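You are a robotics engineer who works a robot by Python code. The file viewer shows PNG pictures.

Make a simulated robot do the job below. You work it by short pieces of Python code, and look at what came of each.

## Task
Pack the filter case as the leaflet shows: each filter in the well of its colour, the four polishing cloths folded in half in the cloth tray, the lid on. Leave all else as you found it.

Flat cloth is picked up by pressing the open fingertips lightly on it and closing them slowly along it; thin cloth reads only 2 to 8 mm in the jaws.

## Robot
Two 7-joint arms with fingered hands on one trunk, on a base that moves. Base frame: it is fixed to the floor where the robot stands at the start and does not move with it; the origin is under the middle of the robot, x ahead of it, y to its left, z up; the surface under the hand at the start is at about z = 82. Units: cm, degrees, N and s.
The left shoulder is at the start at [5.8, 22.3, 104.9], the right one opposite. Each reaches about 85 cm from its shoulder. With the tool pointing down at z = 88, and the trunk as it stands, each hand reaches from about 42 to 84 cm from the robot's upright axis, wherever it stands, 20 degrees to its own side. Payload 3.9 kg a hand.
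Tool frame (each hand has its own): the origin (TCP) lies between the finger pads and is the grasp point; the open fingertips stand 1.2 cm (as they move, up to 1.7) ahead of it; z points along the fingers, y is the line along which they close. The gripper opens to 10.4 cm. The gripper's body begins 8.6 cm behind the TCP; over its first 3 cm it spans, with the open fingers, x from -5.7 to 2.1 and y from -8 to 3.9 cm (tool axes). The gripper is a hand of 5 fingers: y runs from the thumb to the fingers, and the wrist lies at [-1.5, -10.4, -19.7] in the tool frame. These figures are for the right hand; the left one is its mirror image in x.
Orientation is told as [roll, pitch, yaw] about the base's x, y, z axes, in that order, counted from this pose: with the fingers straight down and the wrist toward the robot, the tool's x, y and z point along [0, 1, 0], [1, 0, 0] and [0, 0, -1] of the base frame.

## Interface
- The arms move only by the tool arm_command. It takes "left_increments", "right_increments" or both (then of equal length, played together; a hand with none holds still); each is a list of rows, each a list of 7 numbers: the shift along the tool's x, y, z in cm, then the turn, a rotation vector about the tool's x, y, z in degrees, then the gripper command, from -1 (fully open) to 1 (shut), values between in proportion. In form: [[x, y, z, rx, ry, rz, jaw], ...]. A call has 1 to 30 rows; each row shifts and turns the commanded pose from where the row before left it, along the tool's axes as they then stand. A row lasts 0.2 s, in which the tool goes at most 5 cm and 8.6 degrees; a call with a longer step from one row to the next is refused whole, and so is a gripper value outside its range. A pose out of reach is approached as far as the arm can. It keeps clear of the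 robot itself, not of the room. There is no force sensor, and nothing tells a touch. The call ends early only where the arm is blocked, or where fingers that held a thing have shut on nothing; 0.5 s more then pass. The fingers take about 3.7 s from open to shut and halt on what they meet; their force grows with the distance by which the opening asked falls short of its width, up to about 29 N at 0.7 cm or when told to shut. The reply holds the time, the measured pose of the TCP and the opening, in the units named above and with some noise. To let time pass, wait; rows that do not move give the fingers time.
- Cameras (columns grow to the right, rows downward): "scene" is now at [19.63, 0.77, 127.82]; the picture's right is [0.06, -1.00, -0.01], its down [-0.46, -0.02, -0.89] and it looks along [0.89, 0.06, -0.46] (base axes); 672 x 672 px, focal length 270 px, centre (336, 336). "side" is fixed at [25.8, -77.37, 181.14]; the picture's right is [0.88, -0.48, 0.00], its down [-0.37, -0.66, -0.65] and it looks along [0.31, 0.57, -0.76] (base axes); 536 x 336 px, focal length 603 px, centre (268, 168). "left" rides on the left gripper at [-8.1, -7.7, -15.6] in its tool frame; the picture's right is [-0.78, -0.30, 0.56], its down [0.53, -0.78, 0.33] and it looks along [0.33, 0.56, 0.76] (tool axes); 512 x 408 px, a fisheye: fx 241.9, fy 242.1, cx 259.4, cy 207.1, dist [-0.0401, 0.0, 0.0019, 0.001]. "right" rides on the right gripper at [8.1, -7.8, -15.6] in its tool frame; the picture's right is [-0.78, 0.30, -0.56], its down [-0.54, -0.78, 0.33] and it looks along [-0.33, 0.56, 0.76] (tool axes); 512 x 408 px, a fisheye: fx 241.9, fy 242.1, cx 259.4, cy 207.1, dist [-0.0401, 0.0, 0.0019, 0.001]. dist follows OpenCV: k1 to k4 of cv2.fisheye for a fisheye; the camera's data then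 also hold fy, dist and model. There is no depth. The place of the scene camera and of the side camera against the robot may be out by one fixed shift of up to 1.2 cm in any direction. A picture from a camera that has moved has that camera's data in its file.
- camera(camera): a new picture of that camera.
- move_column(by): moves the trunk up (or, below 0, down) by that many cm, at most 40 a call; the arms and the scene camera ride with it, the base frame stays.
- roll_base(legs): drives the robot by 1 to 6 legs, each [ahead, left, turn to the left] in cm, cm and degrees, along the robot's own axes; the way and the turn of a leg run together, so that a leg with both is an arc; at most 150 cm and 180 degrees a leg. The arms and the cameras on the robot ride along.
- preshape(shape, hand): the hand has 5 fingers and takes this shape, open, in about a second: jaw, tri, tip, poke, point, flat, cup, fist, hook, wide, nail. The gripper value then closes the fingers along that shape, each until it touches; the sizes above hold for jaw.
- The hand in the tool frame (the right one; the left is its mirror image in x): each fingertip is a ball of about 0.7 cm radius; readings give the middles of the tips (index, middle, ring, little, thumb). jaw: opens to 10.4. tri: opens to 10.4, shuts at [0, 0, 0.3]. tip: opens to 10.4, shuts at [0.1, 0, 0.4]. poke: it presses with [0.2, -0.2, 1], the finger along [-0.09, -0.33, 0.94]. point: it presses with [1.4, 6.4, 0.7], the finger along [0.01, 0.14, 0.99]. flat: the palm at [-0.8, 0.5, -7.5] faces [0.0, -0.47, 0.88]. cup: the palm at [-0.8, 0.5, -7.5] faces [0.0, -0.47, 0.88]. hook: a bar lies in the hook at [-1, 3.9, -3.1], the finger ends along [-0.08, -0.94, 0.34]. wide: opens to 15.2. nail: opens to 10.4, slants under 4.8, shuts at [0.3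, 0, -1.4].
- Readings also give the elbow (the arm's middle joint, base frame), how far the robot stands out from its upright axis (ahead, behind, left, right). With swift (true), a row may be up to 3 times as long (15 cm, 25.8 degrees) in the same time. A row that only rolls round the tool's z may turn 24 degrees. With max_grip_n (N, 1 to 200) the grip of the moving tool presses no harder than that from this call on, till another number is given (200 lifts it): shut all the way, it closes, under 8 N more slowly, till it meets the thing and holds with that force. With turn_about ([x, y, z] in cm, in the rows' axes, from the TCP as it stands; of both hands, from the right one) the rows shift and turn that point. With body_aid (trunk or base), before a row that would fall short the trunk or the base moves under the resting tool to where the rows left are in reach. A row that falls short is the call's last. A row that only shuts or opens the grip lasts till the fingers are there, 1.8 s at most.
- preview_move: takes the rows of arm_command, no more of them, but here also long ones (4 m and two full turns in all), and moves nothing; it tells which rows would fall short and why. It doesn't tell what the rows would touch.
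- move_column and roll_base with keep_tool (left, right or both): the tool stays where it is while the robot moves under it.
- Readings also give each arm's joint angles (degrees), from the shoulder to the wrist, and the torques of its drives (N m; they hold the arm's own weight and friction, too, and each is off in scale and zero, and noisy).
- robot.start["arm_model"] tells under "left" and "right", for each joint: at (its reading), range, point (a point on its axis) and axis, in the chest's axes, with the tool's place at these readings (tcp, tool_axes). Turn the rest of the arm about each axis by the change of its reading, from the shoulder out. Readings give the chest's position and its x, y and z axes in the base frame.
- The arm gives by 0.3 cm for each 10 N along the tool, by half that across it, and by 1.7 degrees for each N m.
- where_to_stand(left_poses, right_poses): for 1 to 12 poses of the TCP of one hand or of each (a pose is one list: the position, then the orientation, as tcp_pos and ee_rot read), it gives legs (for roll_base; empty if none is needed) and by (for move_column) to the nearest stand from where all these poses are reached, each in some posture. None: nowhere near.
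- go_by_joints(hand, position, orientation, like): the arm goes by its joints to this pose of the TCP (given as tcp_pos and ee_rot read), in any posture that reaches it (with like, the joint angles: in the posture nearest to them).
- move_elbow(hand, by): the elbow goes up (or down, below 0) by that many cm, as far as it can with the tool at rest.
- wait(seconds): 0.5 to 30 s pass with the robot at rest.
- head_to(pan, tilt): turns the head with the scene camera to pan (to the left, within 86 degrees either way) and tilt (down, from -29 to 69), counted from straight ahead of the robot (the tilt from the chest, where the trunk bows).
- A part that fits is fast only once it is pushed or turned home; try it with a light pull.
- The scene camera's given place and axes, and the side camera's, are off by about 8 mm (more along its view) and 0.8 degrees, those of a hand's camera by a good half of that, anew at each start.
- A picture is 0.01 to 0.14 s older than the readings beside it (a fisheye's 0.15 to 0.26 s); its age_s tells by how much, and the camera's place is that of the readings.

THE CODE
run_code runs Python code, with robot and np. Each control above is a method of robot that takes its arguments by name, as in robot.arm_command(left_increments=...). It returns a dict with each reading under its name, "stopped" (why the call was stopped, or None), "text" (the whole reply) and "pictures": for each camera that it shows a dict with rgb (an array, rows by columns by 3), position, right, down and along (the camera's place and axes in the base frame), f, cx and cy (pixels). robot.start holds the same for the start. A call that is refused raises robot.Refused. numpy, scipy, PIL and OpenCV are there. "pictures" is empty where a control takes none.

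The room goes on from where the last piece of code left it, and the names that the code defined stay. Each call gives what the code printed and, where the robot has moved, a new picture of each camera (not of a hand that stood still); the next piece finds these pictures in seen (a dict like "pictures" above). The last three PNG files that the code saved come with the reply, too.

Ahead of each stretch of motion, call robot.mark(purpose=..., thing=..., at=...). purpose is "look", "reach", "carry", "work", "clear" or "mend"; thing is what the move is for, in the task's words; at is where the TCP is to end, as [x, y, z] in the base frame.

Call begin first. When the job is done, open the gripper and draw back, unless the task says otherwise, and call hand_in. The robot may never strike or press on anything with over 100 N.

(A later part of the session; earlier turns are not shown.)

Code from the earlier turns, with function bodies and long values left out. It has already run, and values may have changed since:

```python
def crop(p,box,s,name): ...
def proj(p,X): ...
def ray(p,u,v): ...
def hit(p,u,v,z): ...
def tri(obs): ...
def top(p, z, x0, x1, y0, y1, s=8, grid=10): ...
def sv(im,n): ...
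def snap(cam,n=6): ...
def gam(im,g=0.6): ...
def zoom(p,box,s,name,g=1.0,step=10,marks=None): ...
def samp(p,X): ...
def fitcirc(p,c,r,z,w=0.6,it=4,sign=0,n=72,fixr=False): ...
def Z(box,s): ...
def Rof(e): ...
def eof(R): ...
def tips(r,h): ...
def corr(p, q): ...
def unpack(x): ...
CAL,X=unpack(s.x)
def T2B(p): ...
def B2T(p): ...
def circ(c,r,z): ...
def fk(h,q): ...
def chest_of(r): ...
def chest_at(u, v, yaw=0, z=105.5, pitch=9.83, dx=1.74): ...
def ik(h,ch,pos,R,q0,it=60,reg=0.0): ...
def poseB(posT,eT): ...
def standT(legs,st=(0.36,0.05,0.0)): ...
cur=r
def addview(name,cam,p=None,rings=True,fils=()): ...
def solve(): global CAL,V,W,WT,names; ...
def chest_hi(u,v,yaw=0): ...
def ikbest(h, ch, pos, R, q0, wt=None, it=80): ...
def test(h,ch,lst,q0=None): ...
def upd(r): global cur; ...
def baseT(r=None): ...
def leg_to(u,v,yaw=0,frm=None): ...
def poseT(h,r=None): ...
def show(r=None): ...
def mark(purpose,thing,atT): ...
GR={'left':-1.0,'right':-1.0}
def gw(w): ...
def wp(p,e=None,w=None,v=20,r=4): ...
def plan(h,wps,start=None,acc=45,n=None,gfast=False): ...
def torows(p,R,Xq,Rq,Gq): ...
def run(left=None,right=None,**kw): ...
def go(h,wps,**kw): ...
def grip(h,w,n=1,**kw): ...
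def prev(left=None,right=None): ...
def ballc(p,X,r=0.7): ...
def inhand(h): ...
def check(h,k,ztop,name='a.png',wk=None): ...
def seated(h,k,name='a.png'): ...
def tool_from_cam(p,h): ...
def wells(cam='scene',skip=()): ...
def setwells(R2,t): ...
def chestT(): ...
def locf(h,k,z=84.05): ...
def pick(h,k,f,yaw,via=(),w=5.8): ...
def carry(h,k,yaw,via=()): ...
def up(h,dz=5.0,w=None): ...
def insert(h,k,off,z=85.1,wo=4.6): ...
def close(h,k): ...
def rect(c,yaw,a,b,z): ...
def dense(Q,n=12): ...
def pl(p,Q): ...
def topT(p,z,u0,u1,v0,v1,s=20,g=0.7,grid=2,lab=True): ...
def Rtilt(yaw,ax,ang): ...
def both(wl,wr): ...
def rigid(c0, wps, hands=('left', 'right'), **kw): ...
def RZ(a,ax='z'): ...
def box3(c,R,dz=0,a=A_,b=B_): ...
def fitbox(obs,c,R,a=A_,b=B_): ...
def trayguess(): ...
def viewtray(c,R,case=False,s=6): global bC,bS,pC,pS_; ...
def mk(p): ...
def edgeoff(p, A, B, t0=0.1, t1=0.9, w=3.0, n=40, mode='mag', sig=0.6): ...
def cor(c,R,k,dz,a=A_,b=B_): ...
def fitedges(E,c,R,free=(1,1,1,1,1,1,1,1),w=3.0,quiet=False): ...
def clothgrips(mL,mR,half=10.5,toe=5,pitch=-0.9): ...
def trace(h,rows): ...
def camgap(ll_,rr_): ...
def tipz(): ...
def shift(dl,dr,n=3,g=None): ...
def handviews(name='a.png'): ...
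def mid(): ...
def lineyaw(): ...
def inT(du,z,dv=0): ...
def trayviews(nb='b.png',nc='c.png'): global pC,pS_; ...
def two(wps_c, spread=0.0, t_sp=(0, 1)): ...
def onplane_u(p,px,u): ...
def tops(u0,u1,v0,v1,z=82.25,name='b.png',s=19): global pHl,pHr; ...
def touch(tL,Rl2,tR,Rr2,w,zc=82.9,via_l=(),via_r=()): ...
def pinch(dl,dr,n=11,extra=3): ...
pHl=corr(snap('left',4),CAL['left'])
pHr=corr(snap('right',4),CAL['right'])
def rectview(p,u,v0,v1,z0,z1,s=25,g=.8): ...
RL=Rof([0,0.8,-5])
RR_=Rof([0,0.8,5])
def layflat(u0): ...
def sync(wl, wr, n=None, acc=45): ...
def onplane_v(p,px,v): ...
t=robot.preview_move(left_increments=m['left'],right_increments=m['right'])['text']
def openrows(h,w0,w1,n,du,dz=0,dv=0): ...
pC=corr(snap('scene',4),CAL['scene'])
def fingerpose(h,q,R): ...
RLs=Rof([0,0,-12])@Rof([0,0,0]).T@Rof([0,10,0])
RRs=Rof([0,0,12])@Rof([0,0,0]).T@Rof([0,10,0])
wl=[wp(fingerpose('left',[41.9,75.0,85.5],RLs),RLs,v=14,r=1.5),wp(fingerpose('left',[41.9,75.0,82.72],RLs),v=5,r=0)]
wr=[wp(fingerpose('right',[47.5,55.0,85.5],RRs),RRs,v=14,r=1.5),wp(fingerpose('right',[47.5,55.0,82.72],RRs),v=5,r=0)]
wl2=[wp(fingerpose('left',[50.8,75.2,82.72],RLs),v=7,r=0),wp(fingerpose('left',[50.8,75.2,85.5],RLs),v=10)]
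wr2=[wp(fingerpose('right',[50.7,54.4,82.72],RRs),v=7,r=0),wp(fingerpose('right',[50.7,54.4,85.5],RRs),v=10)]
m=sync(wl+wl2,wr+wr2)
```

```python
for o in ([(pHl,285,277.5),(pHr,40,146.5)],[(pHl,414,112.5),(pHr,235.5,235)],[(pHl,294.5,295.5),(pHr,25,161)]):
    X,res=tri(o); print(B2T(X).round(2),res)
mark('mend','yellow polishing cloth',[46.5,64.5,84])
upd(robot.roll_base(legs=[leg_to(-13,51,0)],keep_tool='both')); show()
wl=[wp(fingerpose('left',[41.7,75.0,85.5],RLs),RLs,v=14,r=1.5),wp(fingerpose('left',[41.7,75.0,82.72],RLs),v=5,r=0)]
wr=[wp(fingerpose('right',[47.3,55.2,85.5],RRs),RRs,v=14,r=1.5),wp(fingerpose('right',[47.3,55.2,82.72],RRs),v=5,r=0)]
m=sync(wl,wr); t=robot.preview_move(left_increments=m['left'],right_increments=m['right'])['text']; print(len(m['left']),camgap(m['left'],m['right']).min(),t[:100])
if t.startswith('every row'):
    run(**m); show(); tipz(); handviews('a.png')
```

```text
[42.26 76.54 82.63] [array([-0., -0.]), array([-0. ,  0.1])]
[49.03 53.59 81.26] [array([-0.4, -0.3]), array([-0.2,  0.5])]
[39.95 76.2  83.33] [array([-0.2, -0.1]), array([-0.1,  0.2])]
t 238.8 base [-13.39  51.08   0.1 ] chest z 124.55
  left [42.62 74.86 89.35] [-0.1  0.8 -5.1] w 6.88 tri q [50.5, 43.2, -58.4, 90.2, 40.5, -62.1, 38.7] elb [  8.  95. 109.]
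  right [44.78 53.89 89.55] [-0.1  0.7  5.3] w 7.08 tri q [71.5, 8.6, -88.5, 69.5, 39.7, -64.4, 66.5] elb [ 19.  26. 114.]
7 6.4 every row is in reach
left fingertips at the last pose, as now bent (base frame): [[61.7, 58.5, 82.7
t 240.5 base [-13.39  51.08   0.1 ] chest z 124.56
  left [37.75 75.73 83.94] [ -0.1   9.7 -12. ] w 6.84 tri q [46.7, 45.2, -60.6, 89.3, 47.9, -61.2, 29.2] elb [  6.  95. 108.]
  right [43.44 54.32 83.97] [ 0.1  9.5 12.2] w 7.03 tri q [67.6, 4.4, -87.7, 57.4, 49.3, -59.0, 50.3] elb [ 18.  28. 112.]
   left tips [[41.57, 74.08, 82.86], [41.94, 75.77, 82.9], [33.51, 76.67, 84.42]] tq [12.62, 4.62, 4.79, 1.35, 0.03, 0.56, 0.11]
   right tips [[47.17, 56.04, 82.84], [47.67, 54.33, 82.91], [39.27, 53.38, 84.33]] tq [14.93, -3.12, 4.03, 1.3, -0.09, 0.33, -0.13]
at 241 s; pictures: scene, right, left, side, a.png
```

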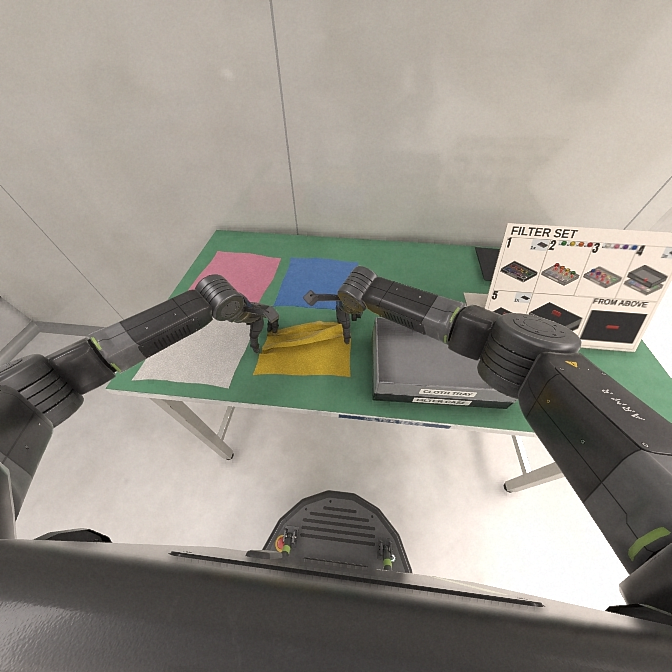

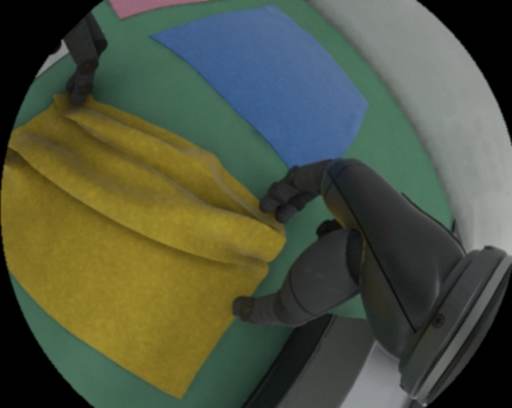

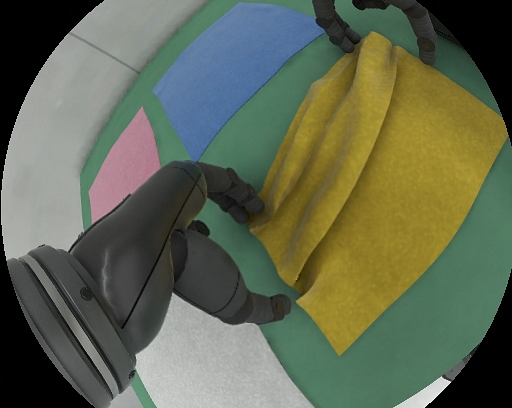

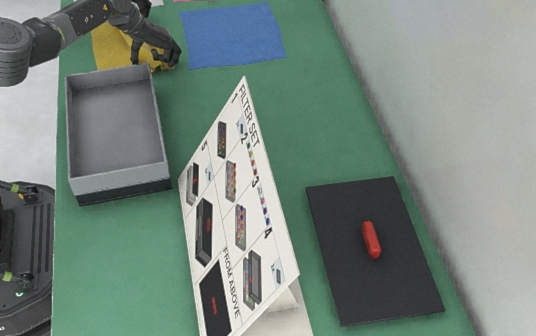

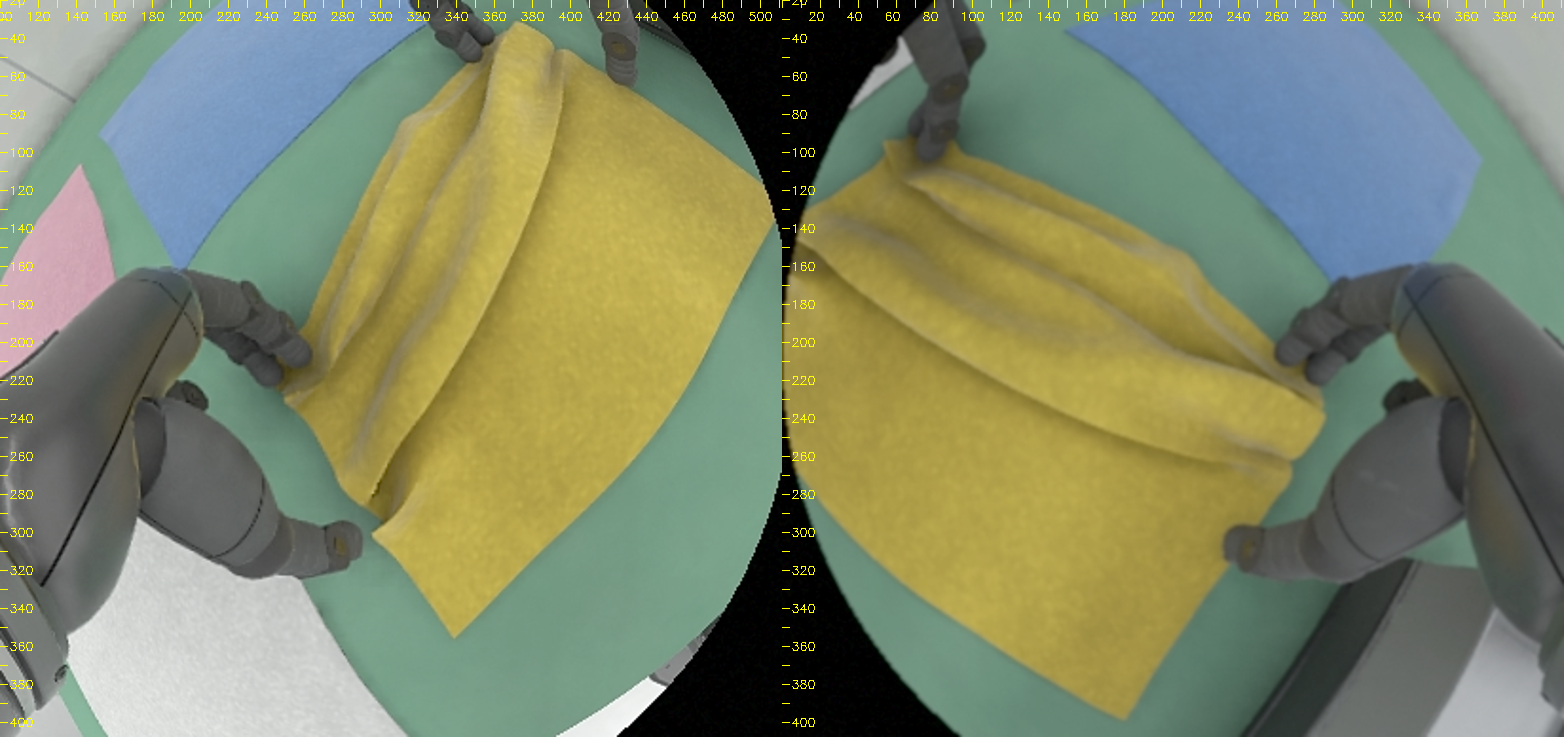

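```python
a=shift([8.8,0.2,-0.05],[3.5,-0.7,-0.05],n=7)
run(**a); show(); tipz(); handviews('a.png'); tops(22,58,46,84,s=19)
pC=corr(snap('scene',4),CAL['scene']); sv(topT(pC,82.25,18,56,44,86,s=20,g=.9,grid=2),'c.png')
```

```text
t 242.4 base [-13.39  51.08   0.1 ] chest z 124.55
  left [46.45 75.91 83.96] [ -0.2   9.5 -12.2] w 7.04 tri q [55.1, 32.3, -59.6, 62.9, 53.5, -58.0, 14.0] elb [ 12.  89. 109.]
  right [46.76 53.87 83.97] [ 0.3  9.4 12.4] w 7.14 tri q [68.1, -0.5, -85.3, 43.6, 53.4, -54.8, 40.4] elb [ 18.  31. 112.]
   left tips [[50.33, 74.16, 82.9], [50.66, 75.89, 82.88], [42.21, 76.87, 84.42]] tq [15.19, 3.18, 3.93, 0.94, -0.35, 0.92, 0.15]
   right tips [[50.62, 55.64, 82.87], [50.95, 53.81, 82.86], [42.6, 52.91, 84.32]] tq [16.08, -0.28, 2.79, 0.48, -0.68, 0.4, -0.01]
at 243 s; pictures: scene, right, left, side, a.png, b.png, c.png
```

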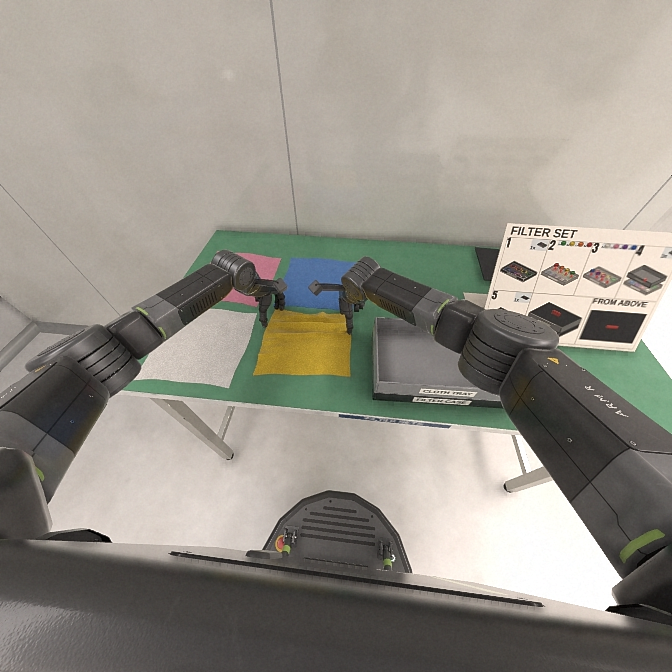

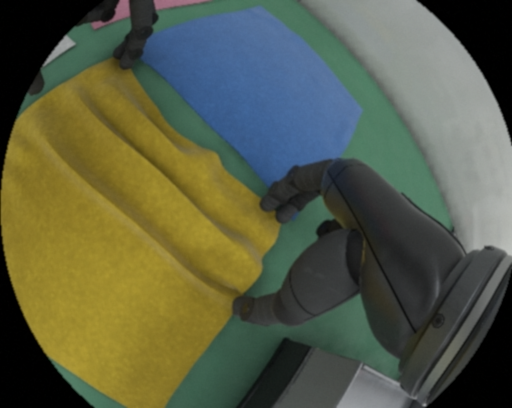

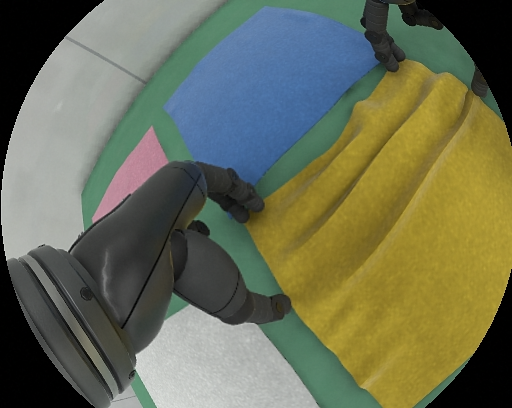

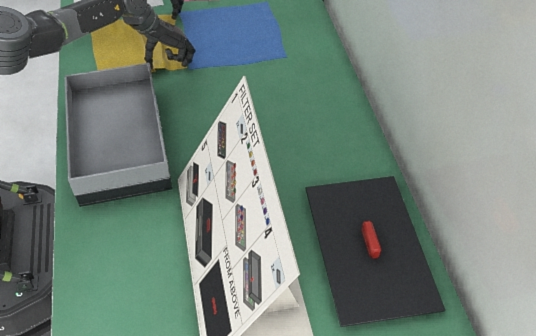

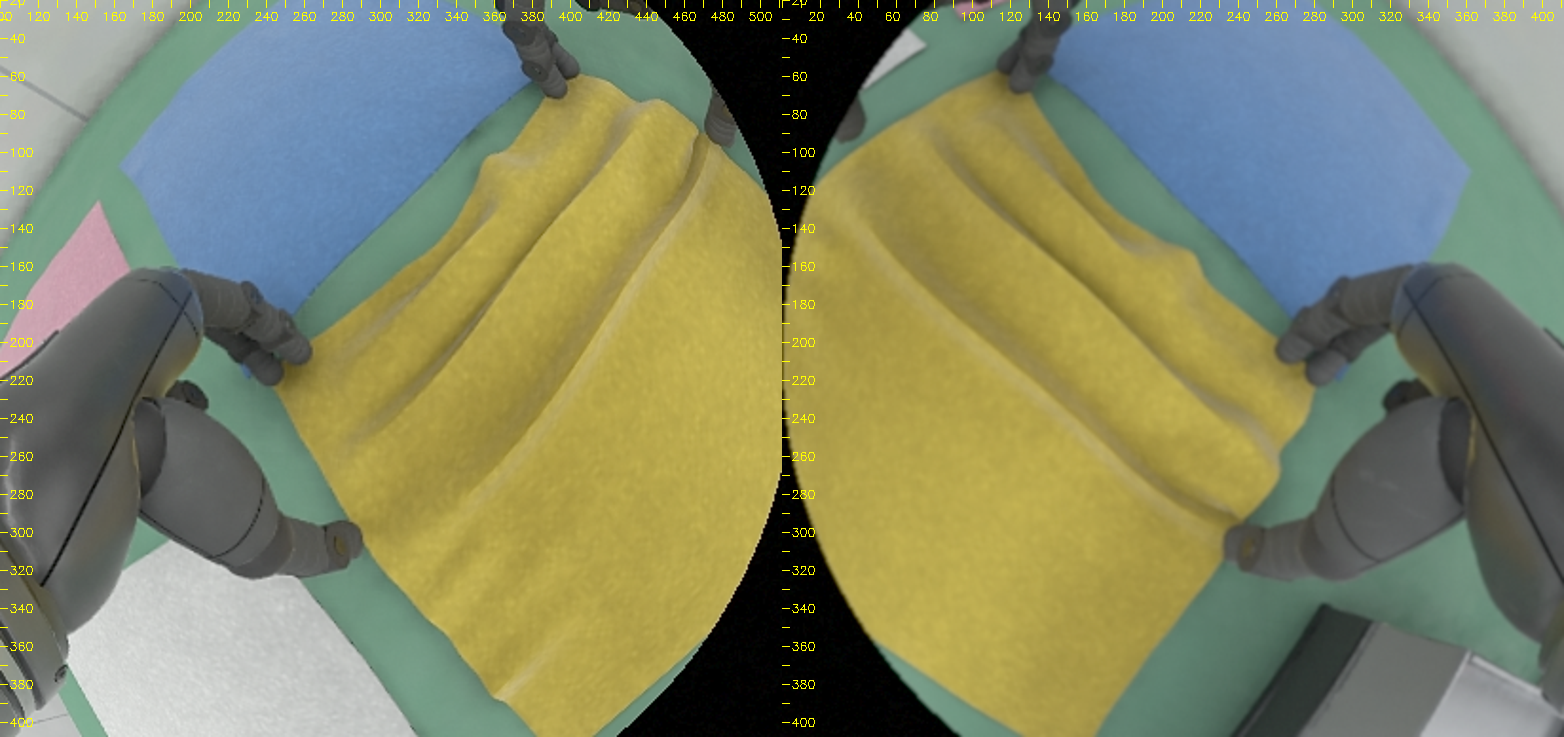

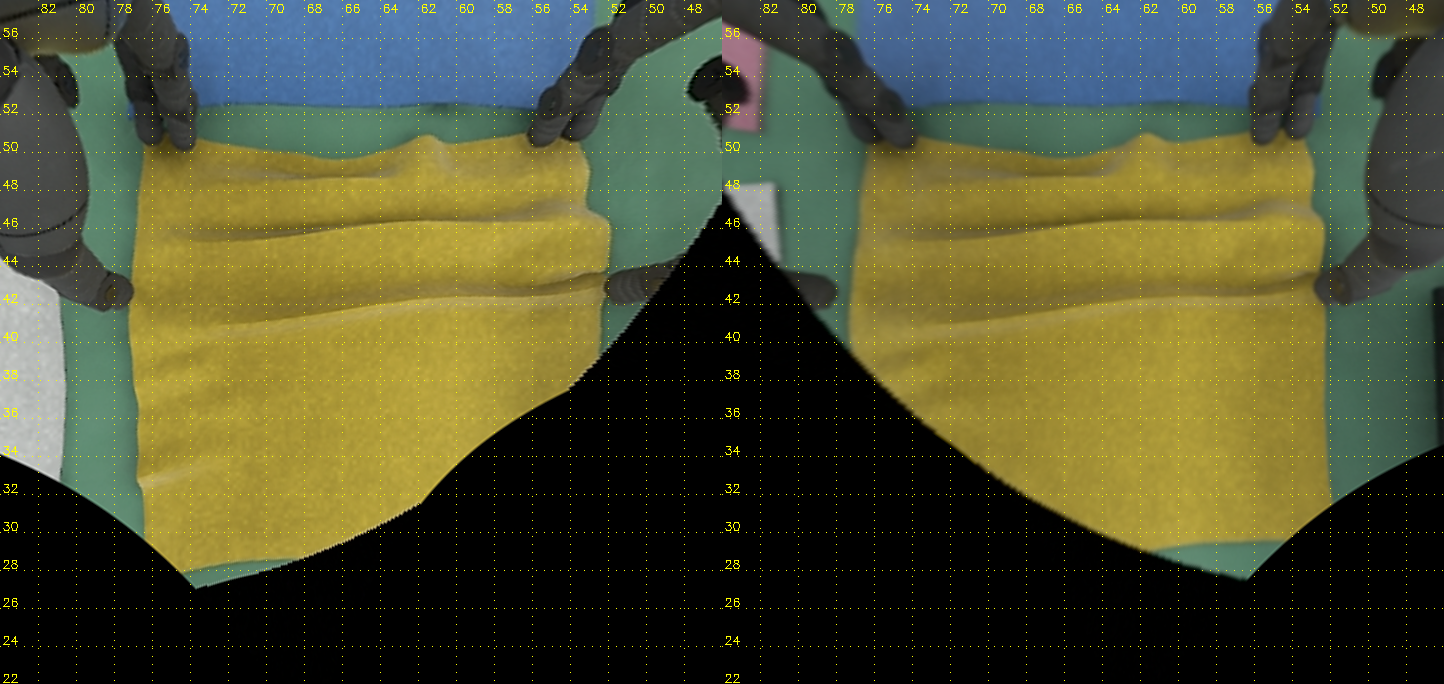

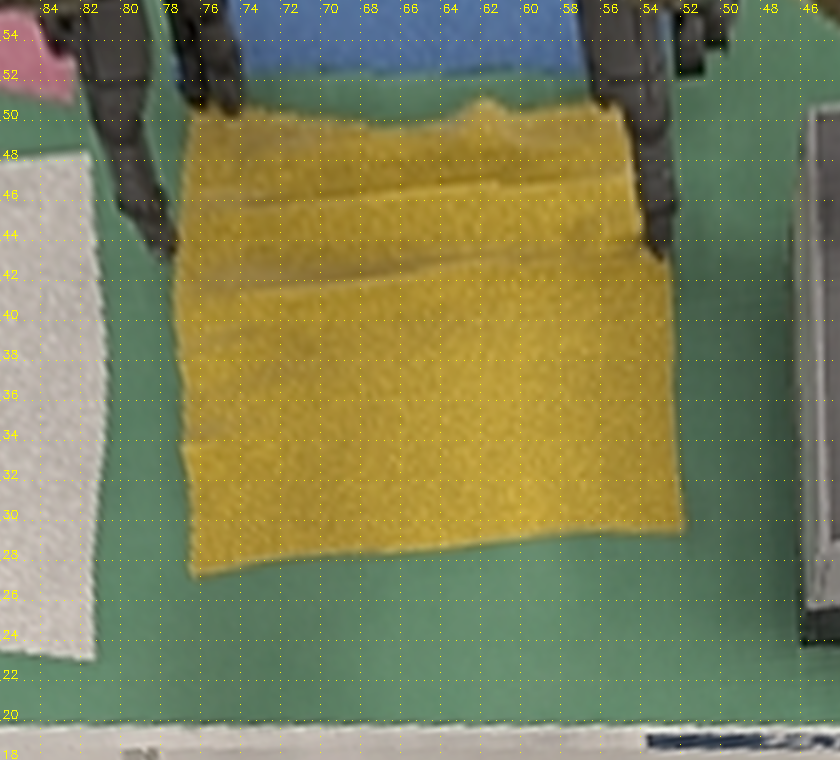

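```python
mark('reach','yellow polishing cloth',[38.5,64.75,83])
TH5=np.array([0,-3.3,0.3])   # thumb tip at opening 5
def thumbpose(q,R): return np.array(q,float)-R@TH5
W={}
for h,sg,u0,u1,v in (('left',-1,37.0,35.0,75.4),('right',1,38.8,35.4,54.1)):
    Rn=Rof([0,-9,5*sg]); Rl=Rof([0,0.7,5*sg]); p,R=poseT(h)
    W[h]=[wp(p+[-0.3,0,2.6],w=5.0,v=10,r=1.5),wp(thumbpose([u0,v,85.4],Rn),Rn,v=14,r=1.5),wp(thumbpose([u0,v,82.75],Rn),v=5,r=0.3),wp(thumbpose([u1,v,82.72],Rn),v=5,r=0.2),wp(thumbpose([u1,v,82.60],Rl),Rl,v=6)]
m=sync(W['left'],W['right']); t=robot.preview_move(left_increments=m['left'],right_increments=m['right'])['text']; print(len(m['left']),camgap(m['left'],m['right']).min(),t[:100],W['left'][-1]['p'])
if t.startswith('every row'):
    run(**m); show(); tipz(); handviews('a.png'); tops(22,58,46,84,s=19)
    pC=corr(snap('scene',4),CAL['scene']); sv(topT(pC,82.25,18,56,44,86,s=20,g=.9,grid=2),'c.png')
```

```text
17 5.4 every row is in reach
left fingertips at the last pose, as now bent (base frame): [[62.7, 57.9, 82.2 [38.29084831 75.11208808 82.85966151]
t 246.7 base [-13.41  51.09   0.1 ] chest z 124.6
  left [38.55 75.11 83.22] [ 0.3  0.3 -4.9] w 5.16 tri q [41.4, 45.5, -59.6, 93.6, 32.3, -56.1, 44.5] elb [  4.  96. 107.]
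  right [39.07 54.21 83.28] [-0.2  0.5  4.5] w 5.09 tri q [64.4, 10.3, -92.6, 77.1, 29.9, -65.8, 77.2] elb [ 17.  25. 110.]
   left tips [[41.41, 74.15, 82.86], [41.74, 75.73, 82.93], [35.04, 75.41, 82.96]] tq [9.19, 6.23, 2.36, 0.19, 0.23, -0.13, -0.08]
   right tips [[42.21, 55.43, 82.85], [42.15, 53.54, 82.92], [35.8, 53.88, 83.04]] tq [8.89, -2.8, 1.68, 1.79, 1.04, -0.2, -0.19]
at 249 s; pictures: scene, right, left, side, a.png, b.png, c.png
```

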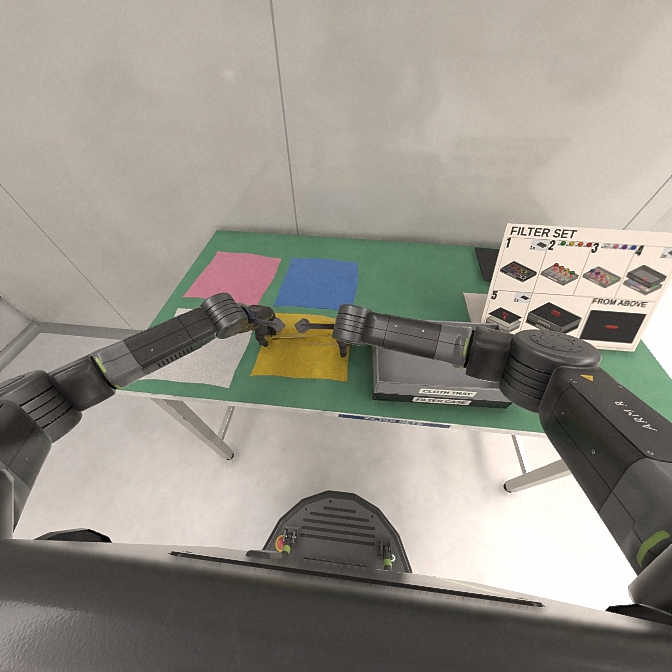

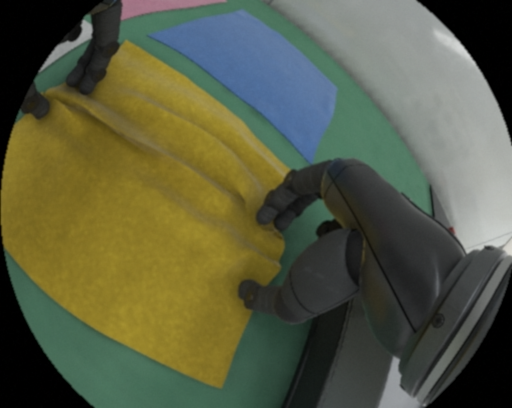

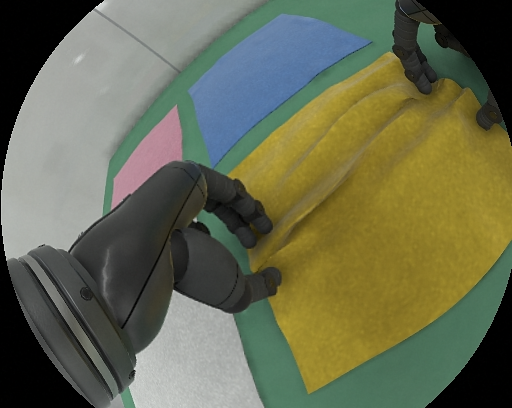

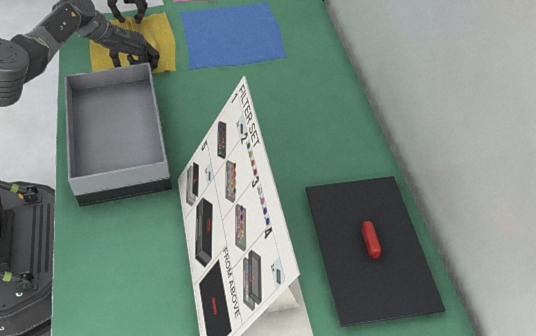

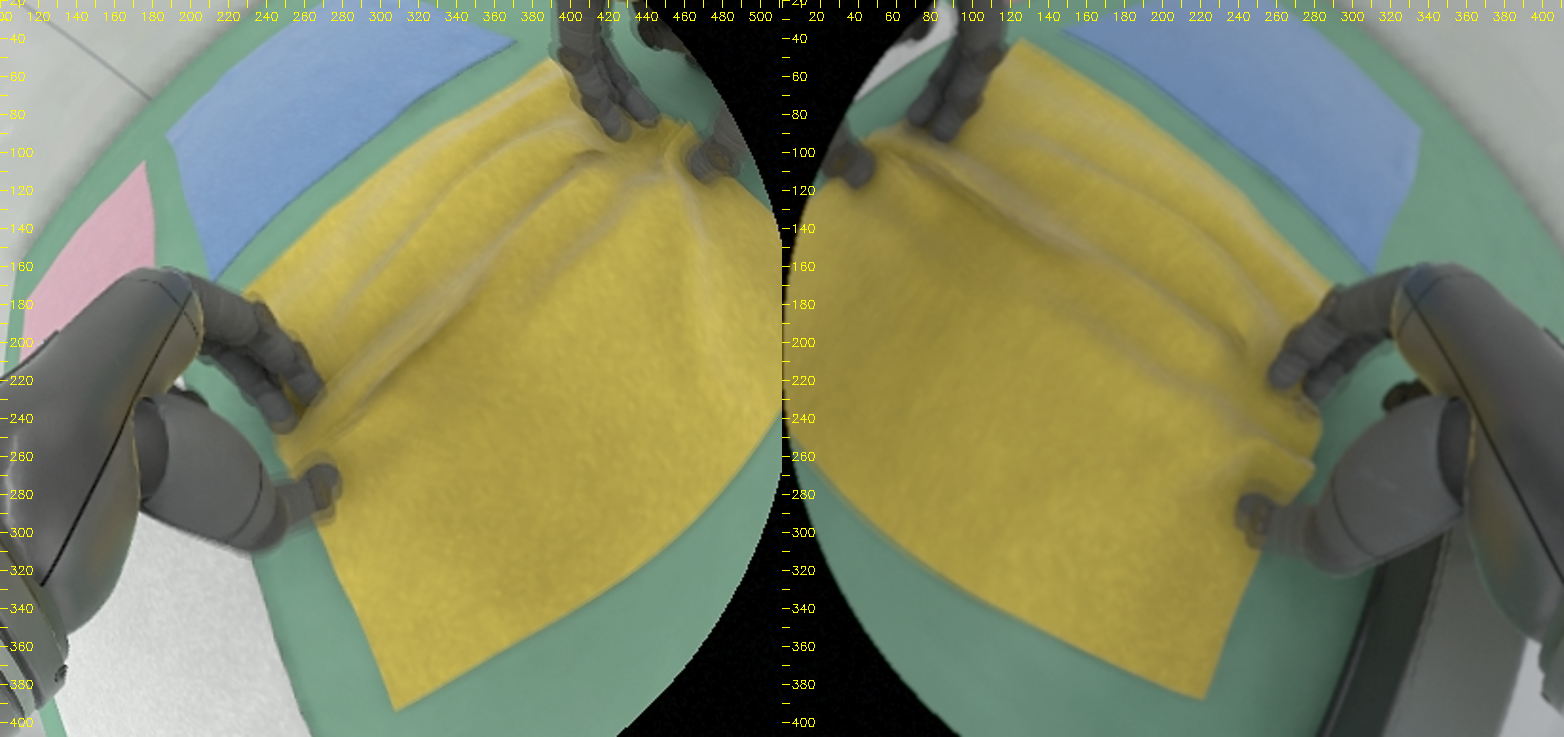

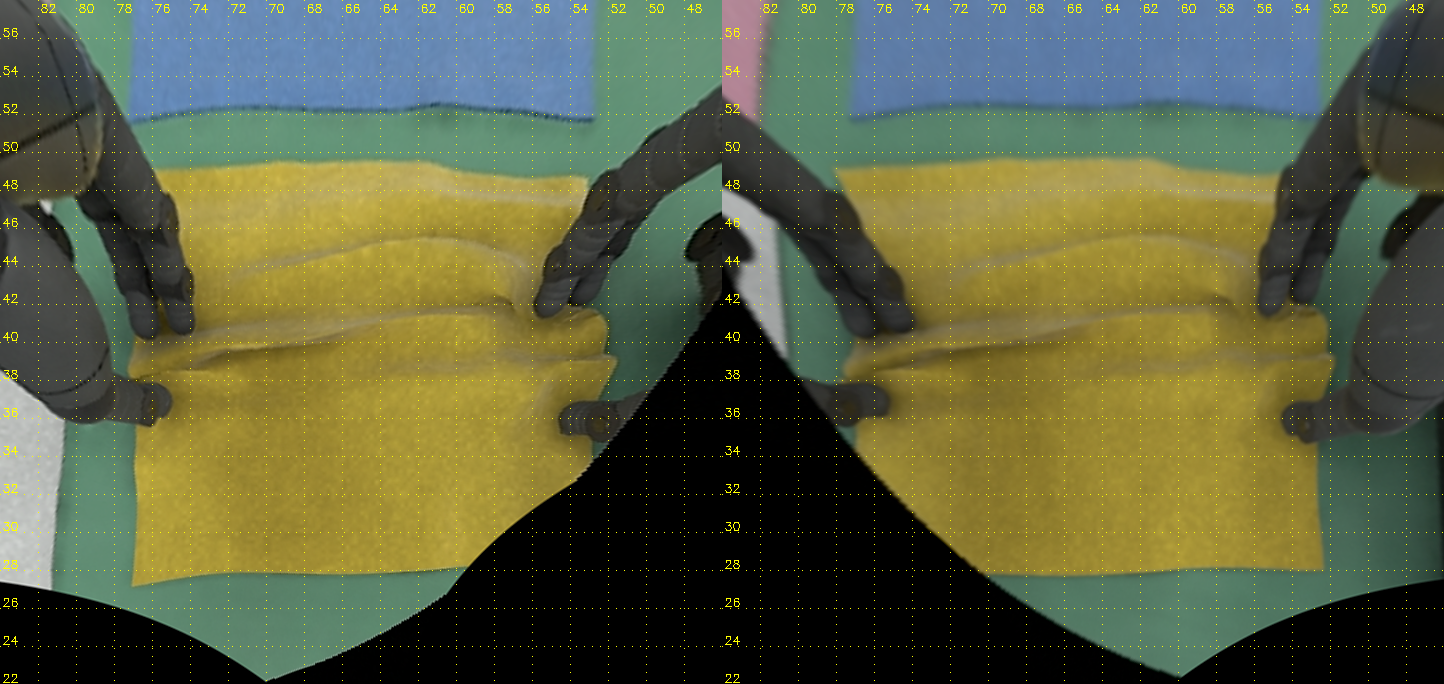

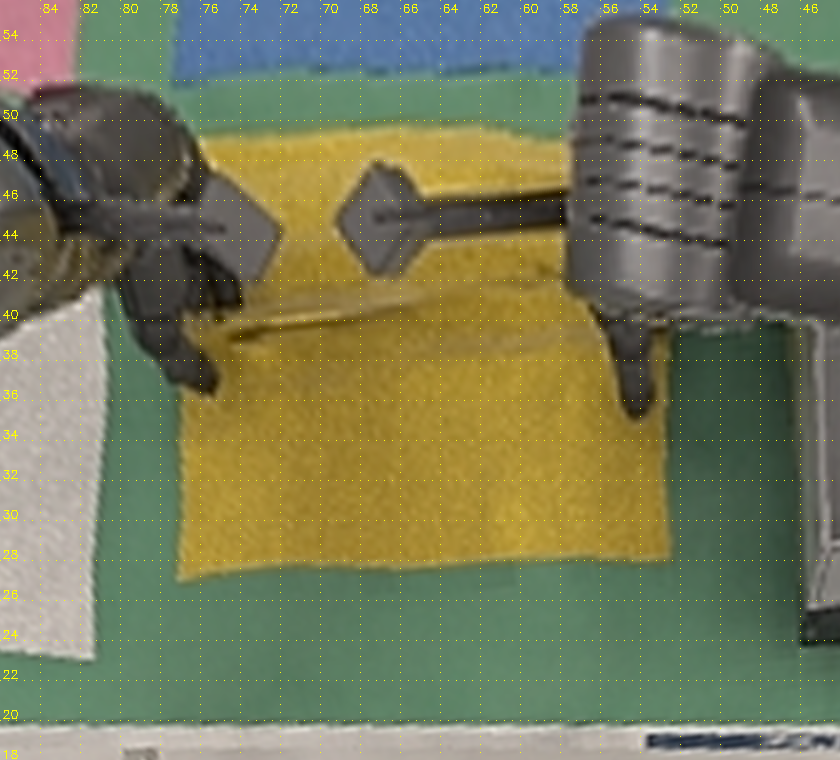

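```python
r=robot.camera(camera='left'); print([k for k in r]); print(r['text'][:500])
upd(robot.wait(seconds=0.5)); show(); tipz(); print(GR,gw(5)); print(cur['text'][:1500])
handviews('a.png'); tops(22,58,46,84,s=19)
```

```text
['stopped', 'text', 'taken', 'pictures']
taken
t 249.1 base [-13.4   51.08   0.1 ] chest z 124.59
  left [38.64 75.17 83.28] [ 0.2  0.1 -4.7] w 2.68 tri q [41.4, 45.5, -59.4, 93.5, 32.3, -56.0, 44.6] elb [  4.  96. 107.]
  right [38.81 54.25 83.31] [-0.2  0.4  4.4] w 5.39 tri q [64.4, 10.3, -92.7, 77.5, 29.7, -66.2, 77.6] elb [ 17.  25. 110.]
   left tips [[40.81, 74.12, 82.88], [40.51, 75.85, 82.98], [36.64, 75.3, 83.01]] tq [8.63, 4.63, 1.98, 1.13, 0.7, -0.28, -0.11]
   right tips [[42.07, 55.37, 82.81], [42.4, 53.59, 82.84], [35.39, 53.99, 83.03]] tq [11.18, -2.36, 2.81, 1.08, 0.26, 0.32, 0.0]
{'left': 0.0385, 'right': 0.0385} 0.03846153846153855
time_s: 249.1
left_tcp_pos: [59.14, 60.38, 83.28]
left_ee_rot: [0.2, 0.1, -21.9]
left_width: 2.68
left_shape: tri
left_fingertips: [[-0.87, 2.25, 0.39], [0.83, 1.81, 0.3], [2.51, -0.67, -5.7], [3.56, -0.79, -6.27], [-0.03, -2.0, 0.27]]
left_joint angles: [41.4, 45.5, -59.4, 93.5, 32.3, -56.0, 44.6]
left_joint torques: [8.63, 4.63, 1.98, 1.13, 0.7, -0.28, -0.11]
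left_elbow: [32.5, 90.0, 107.1]
right_tcp_pos: [53.12, 40.35, 83.31]
right_ee_rot: [-0.2, 0.4, -12.8]
right_width: 5.39
right_shape: tri
right_fingertips: [[0.87, 3.34, 0.47], [-0.93, 3.53, 0.45], [-2.49, -0.71, -5.51], [-3.59, -0.77, -6.23], [0.0, -3.43, 0.3]]
right_joint angles: [64.4, 10.3, -92.7, 77.5, 29.7, -66.2, 77.6]
right_joint torques: [11.18, -2.36, 2.81, 1.08, 0.26, 0.32, 0.0]
right_elbow: [23.7, 18.71, 110.3]
trunk travel left (down, up): [-36.0, 3.2]
robot x, y, heading: [2.3, 52.76, -17.1]
stands out: [59.0, 33.0, 52.0, 33.0]
chest position: [-0.36, 53.7, 124.59]
chest axes: [[0.9552, -0.2959, -0.0042], [0.2959, 0.9552, -0.0007], [0.0042, -0.0006, 1.0]]
head pan, tilt: [6.0, 51.9]
at 249 s; pictures: scene, side, a.png, b.png
```

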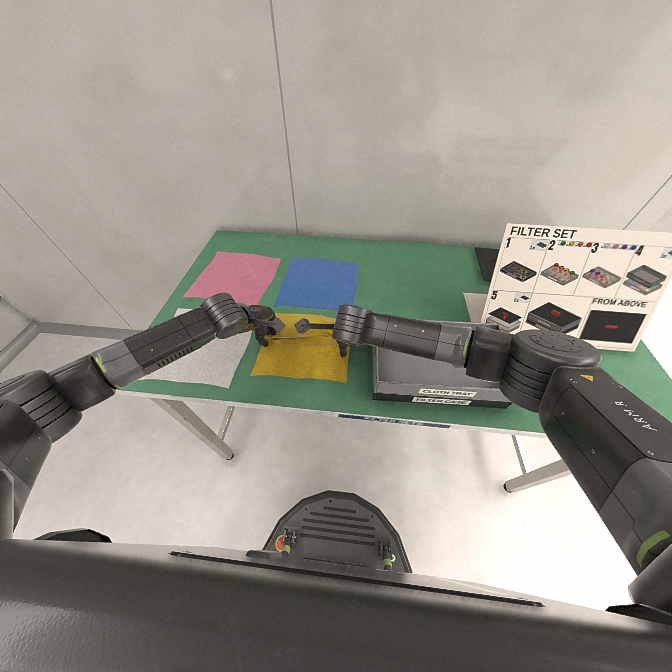

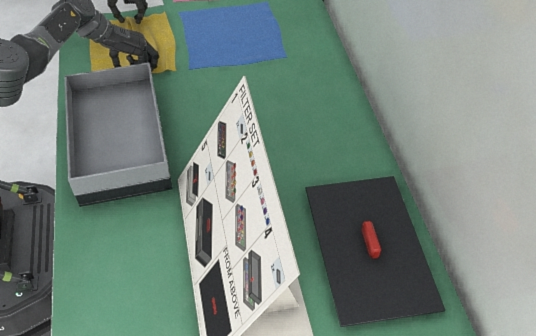

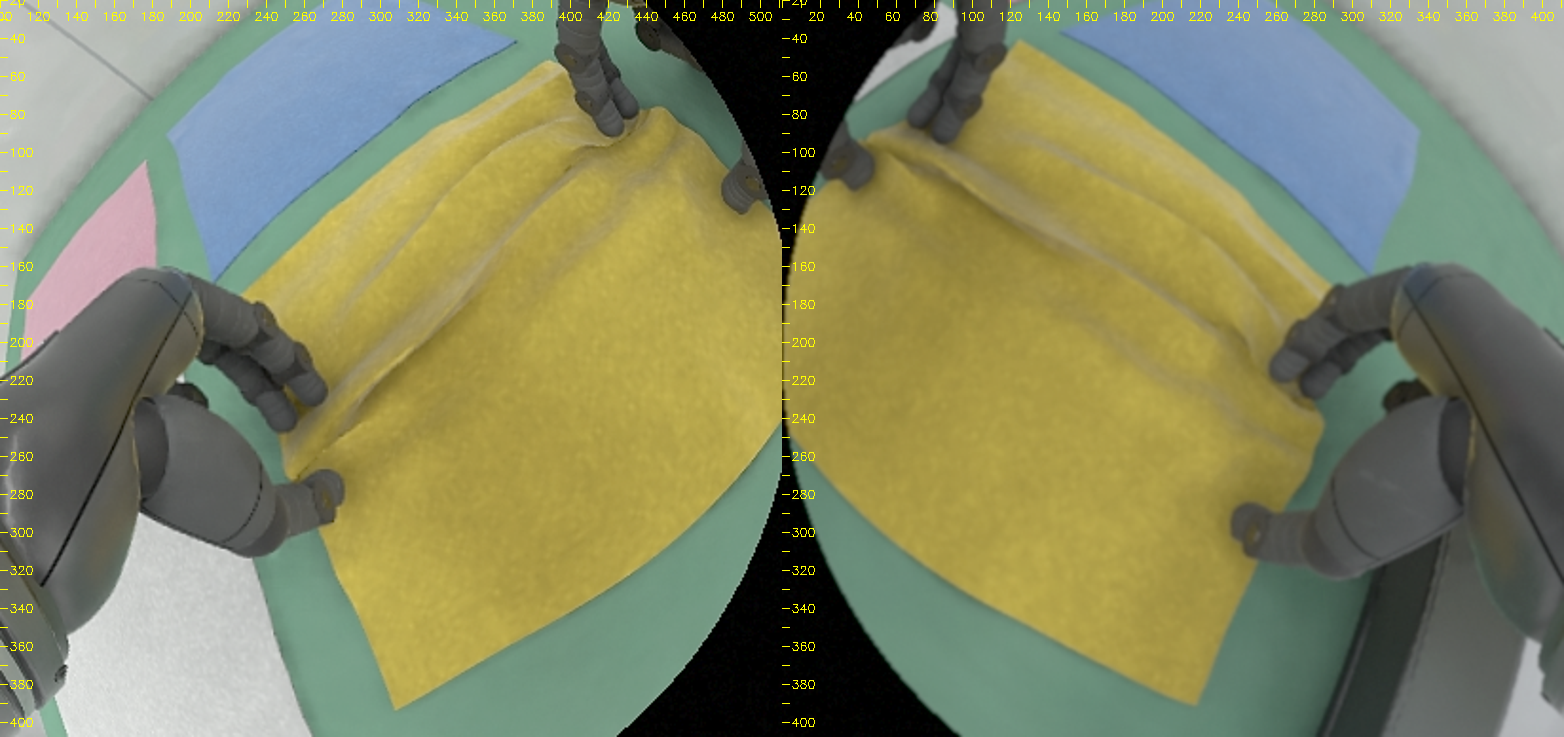

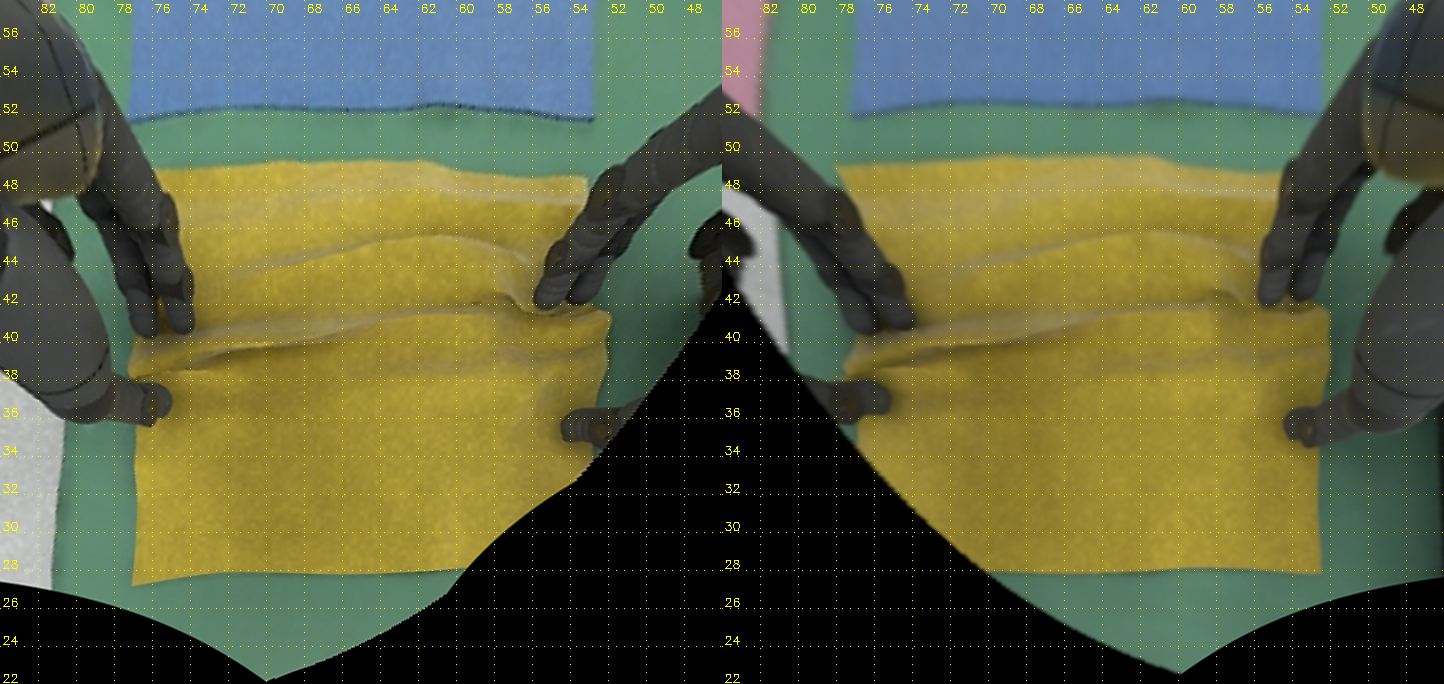

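```python
mark('work','yellow polishing cloth',[38.7,64.7,83.3])
run(**shift([0,0,0],[0,0,0],n=3,g=1.0)); show(); tipz()
handviews('a.png'); tops(22,58,46,84,s=19)
```

```text
STOPPED stopped in row 3 (right hand): the held thing left the tool; the commanded pose is now the measured one
time_s: 253.2
left_tcp_pos: [59.32, 60.45, 83.3]
left_ee_rot: [0.2, 0.2, -21.8]
left_width: 0.13
left_shape: tri
left_fingertips: [[-1.14, 0.94, 0.44], [0.7, 0.34, 0.38], [2.52, -0.46, -6.47], [3.73, -0.52, -6.96], [-0.46, -0.44, 0.06]]
left_joint angles: [41.5, 45.6, -59.3, 93.5, 32.4, -56.1, 44.6]
left_joint torques: [12.73, 5.23, 4.93, 2.3, -0.02, 0.63, 0.02]
left_elbow: [32.6, 90.0, 107.1]
right_tcp_pos: [53.42, 40.38, 83.4]
right_ee_rot: [-0.1, 0.3, -12.6]
right_width: 0.6
right_shape: tri
right_fingertips: [[0.92, 2.54, 0.45], [-0.96, 1.7, 0.48], [-2.49, -0.71, -5.51], [-3.55, -0.94, -6.
t 253.2 base [-13.39  51.08   0.1 ] chest z 124.58
  left [38.79 75.29 83.3 ] [ 0.2  0.2 -4.6] w 0.13 tri q [41.5, 45.6, -59.3, 93.5, 32.4, -56.1, 44.6] elb [  5.  96. 107.]
  right [39.09 54.37 83.4 ] [-0.1  0.3  4.6] w 0.6 tri q [64.5, 10.3, -92.5, 77.5, 29.7, -66.0, 77.4] elb [ 17.  25. 110.]
   left tips [[39.64, 74.08, 82.85], [39.19, 75.96, 82.92], [38.32, 74.86, 83.24]] tq [12.73, 5.23, 4.93, 2.3, -0.02, 0.63, 0.02]
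   right tips [[41.55, 55.49, 82.94], [40.86, 53.55, 82.91], [38.8, 54.15, 82.96]] tq [13.41, -2.11, 4.71, 1.74, -0.3, 0.04, -0.1]
at 254 s; pictures: scene, right, left, side, a.png, b.png
```

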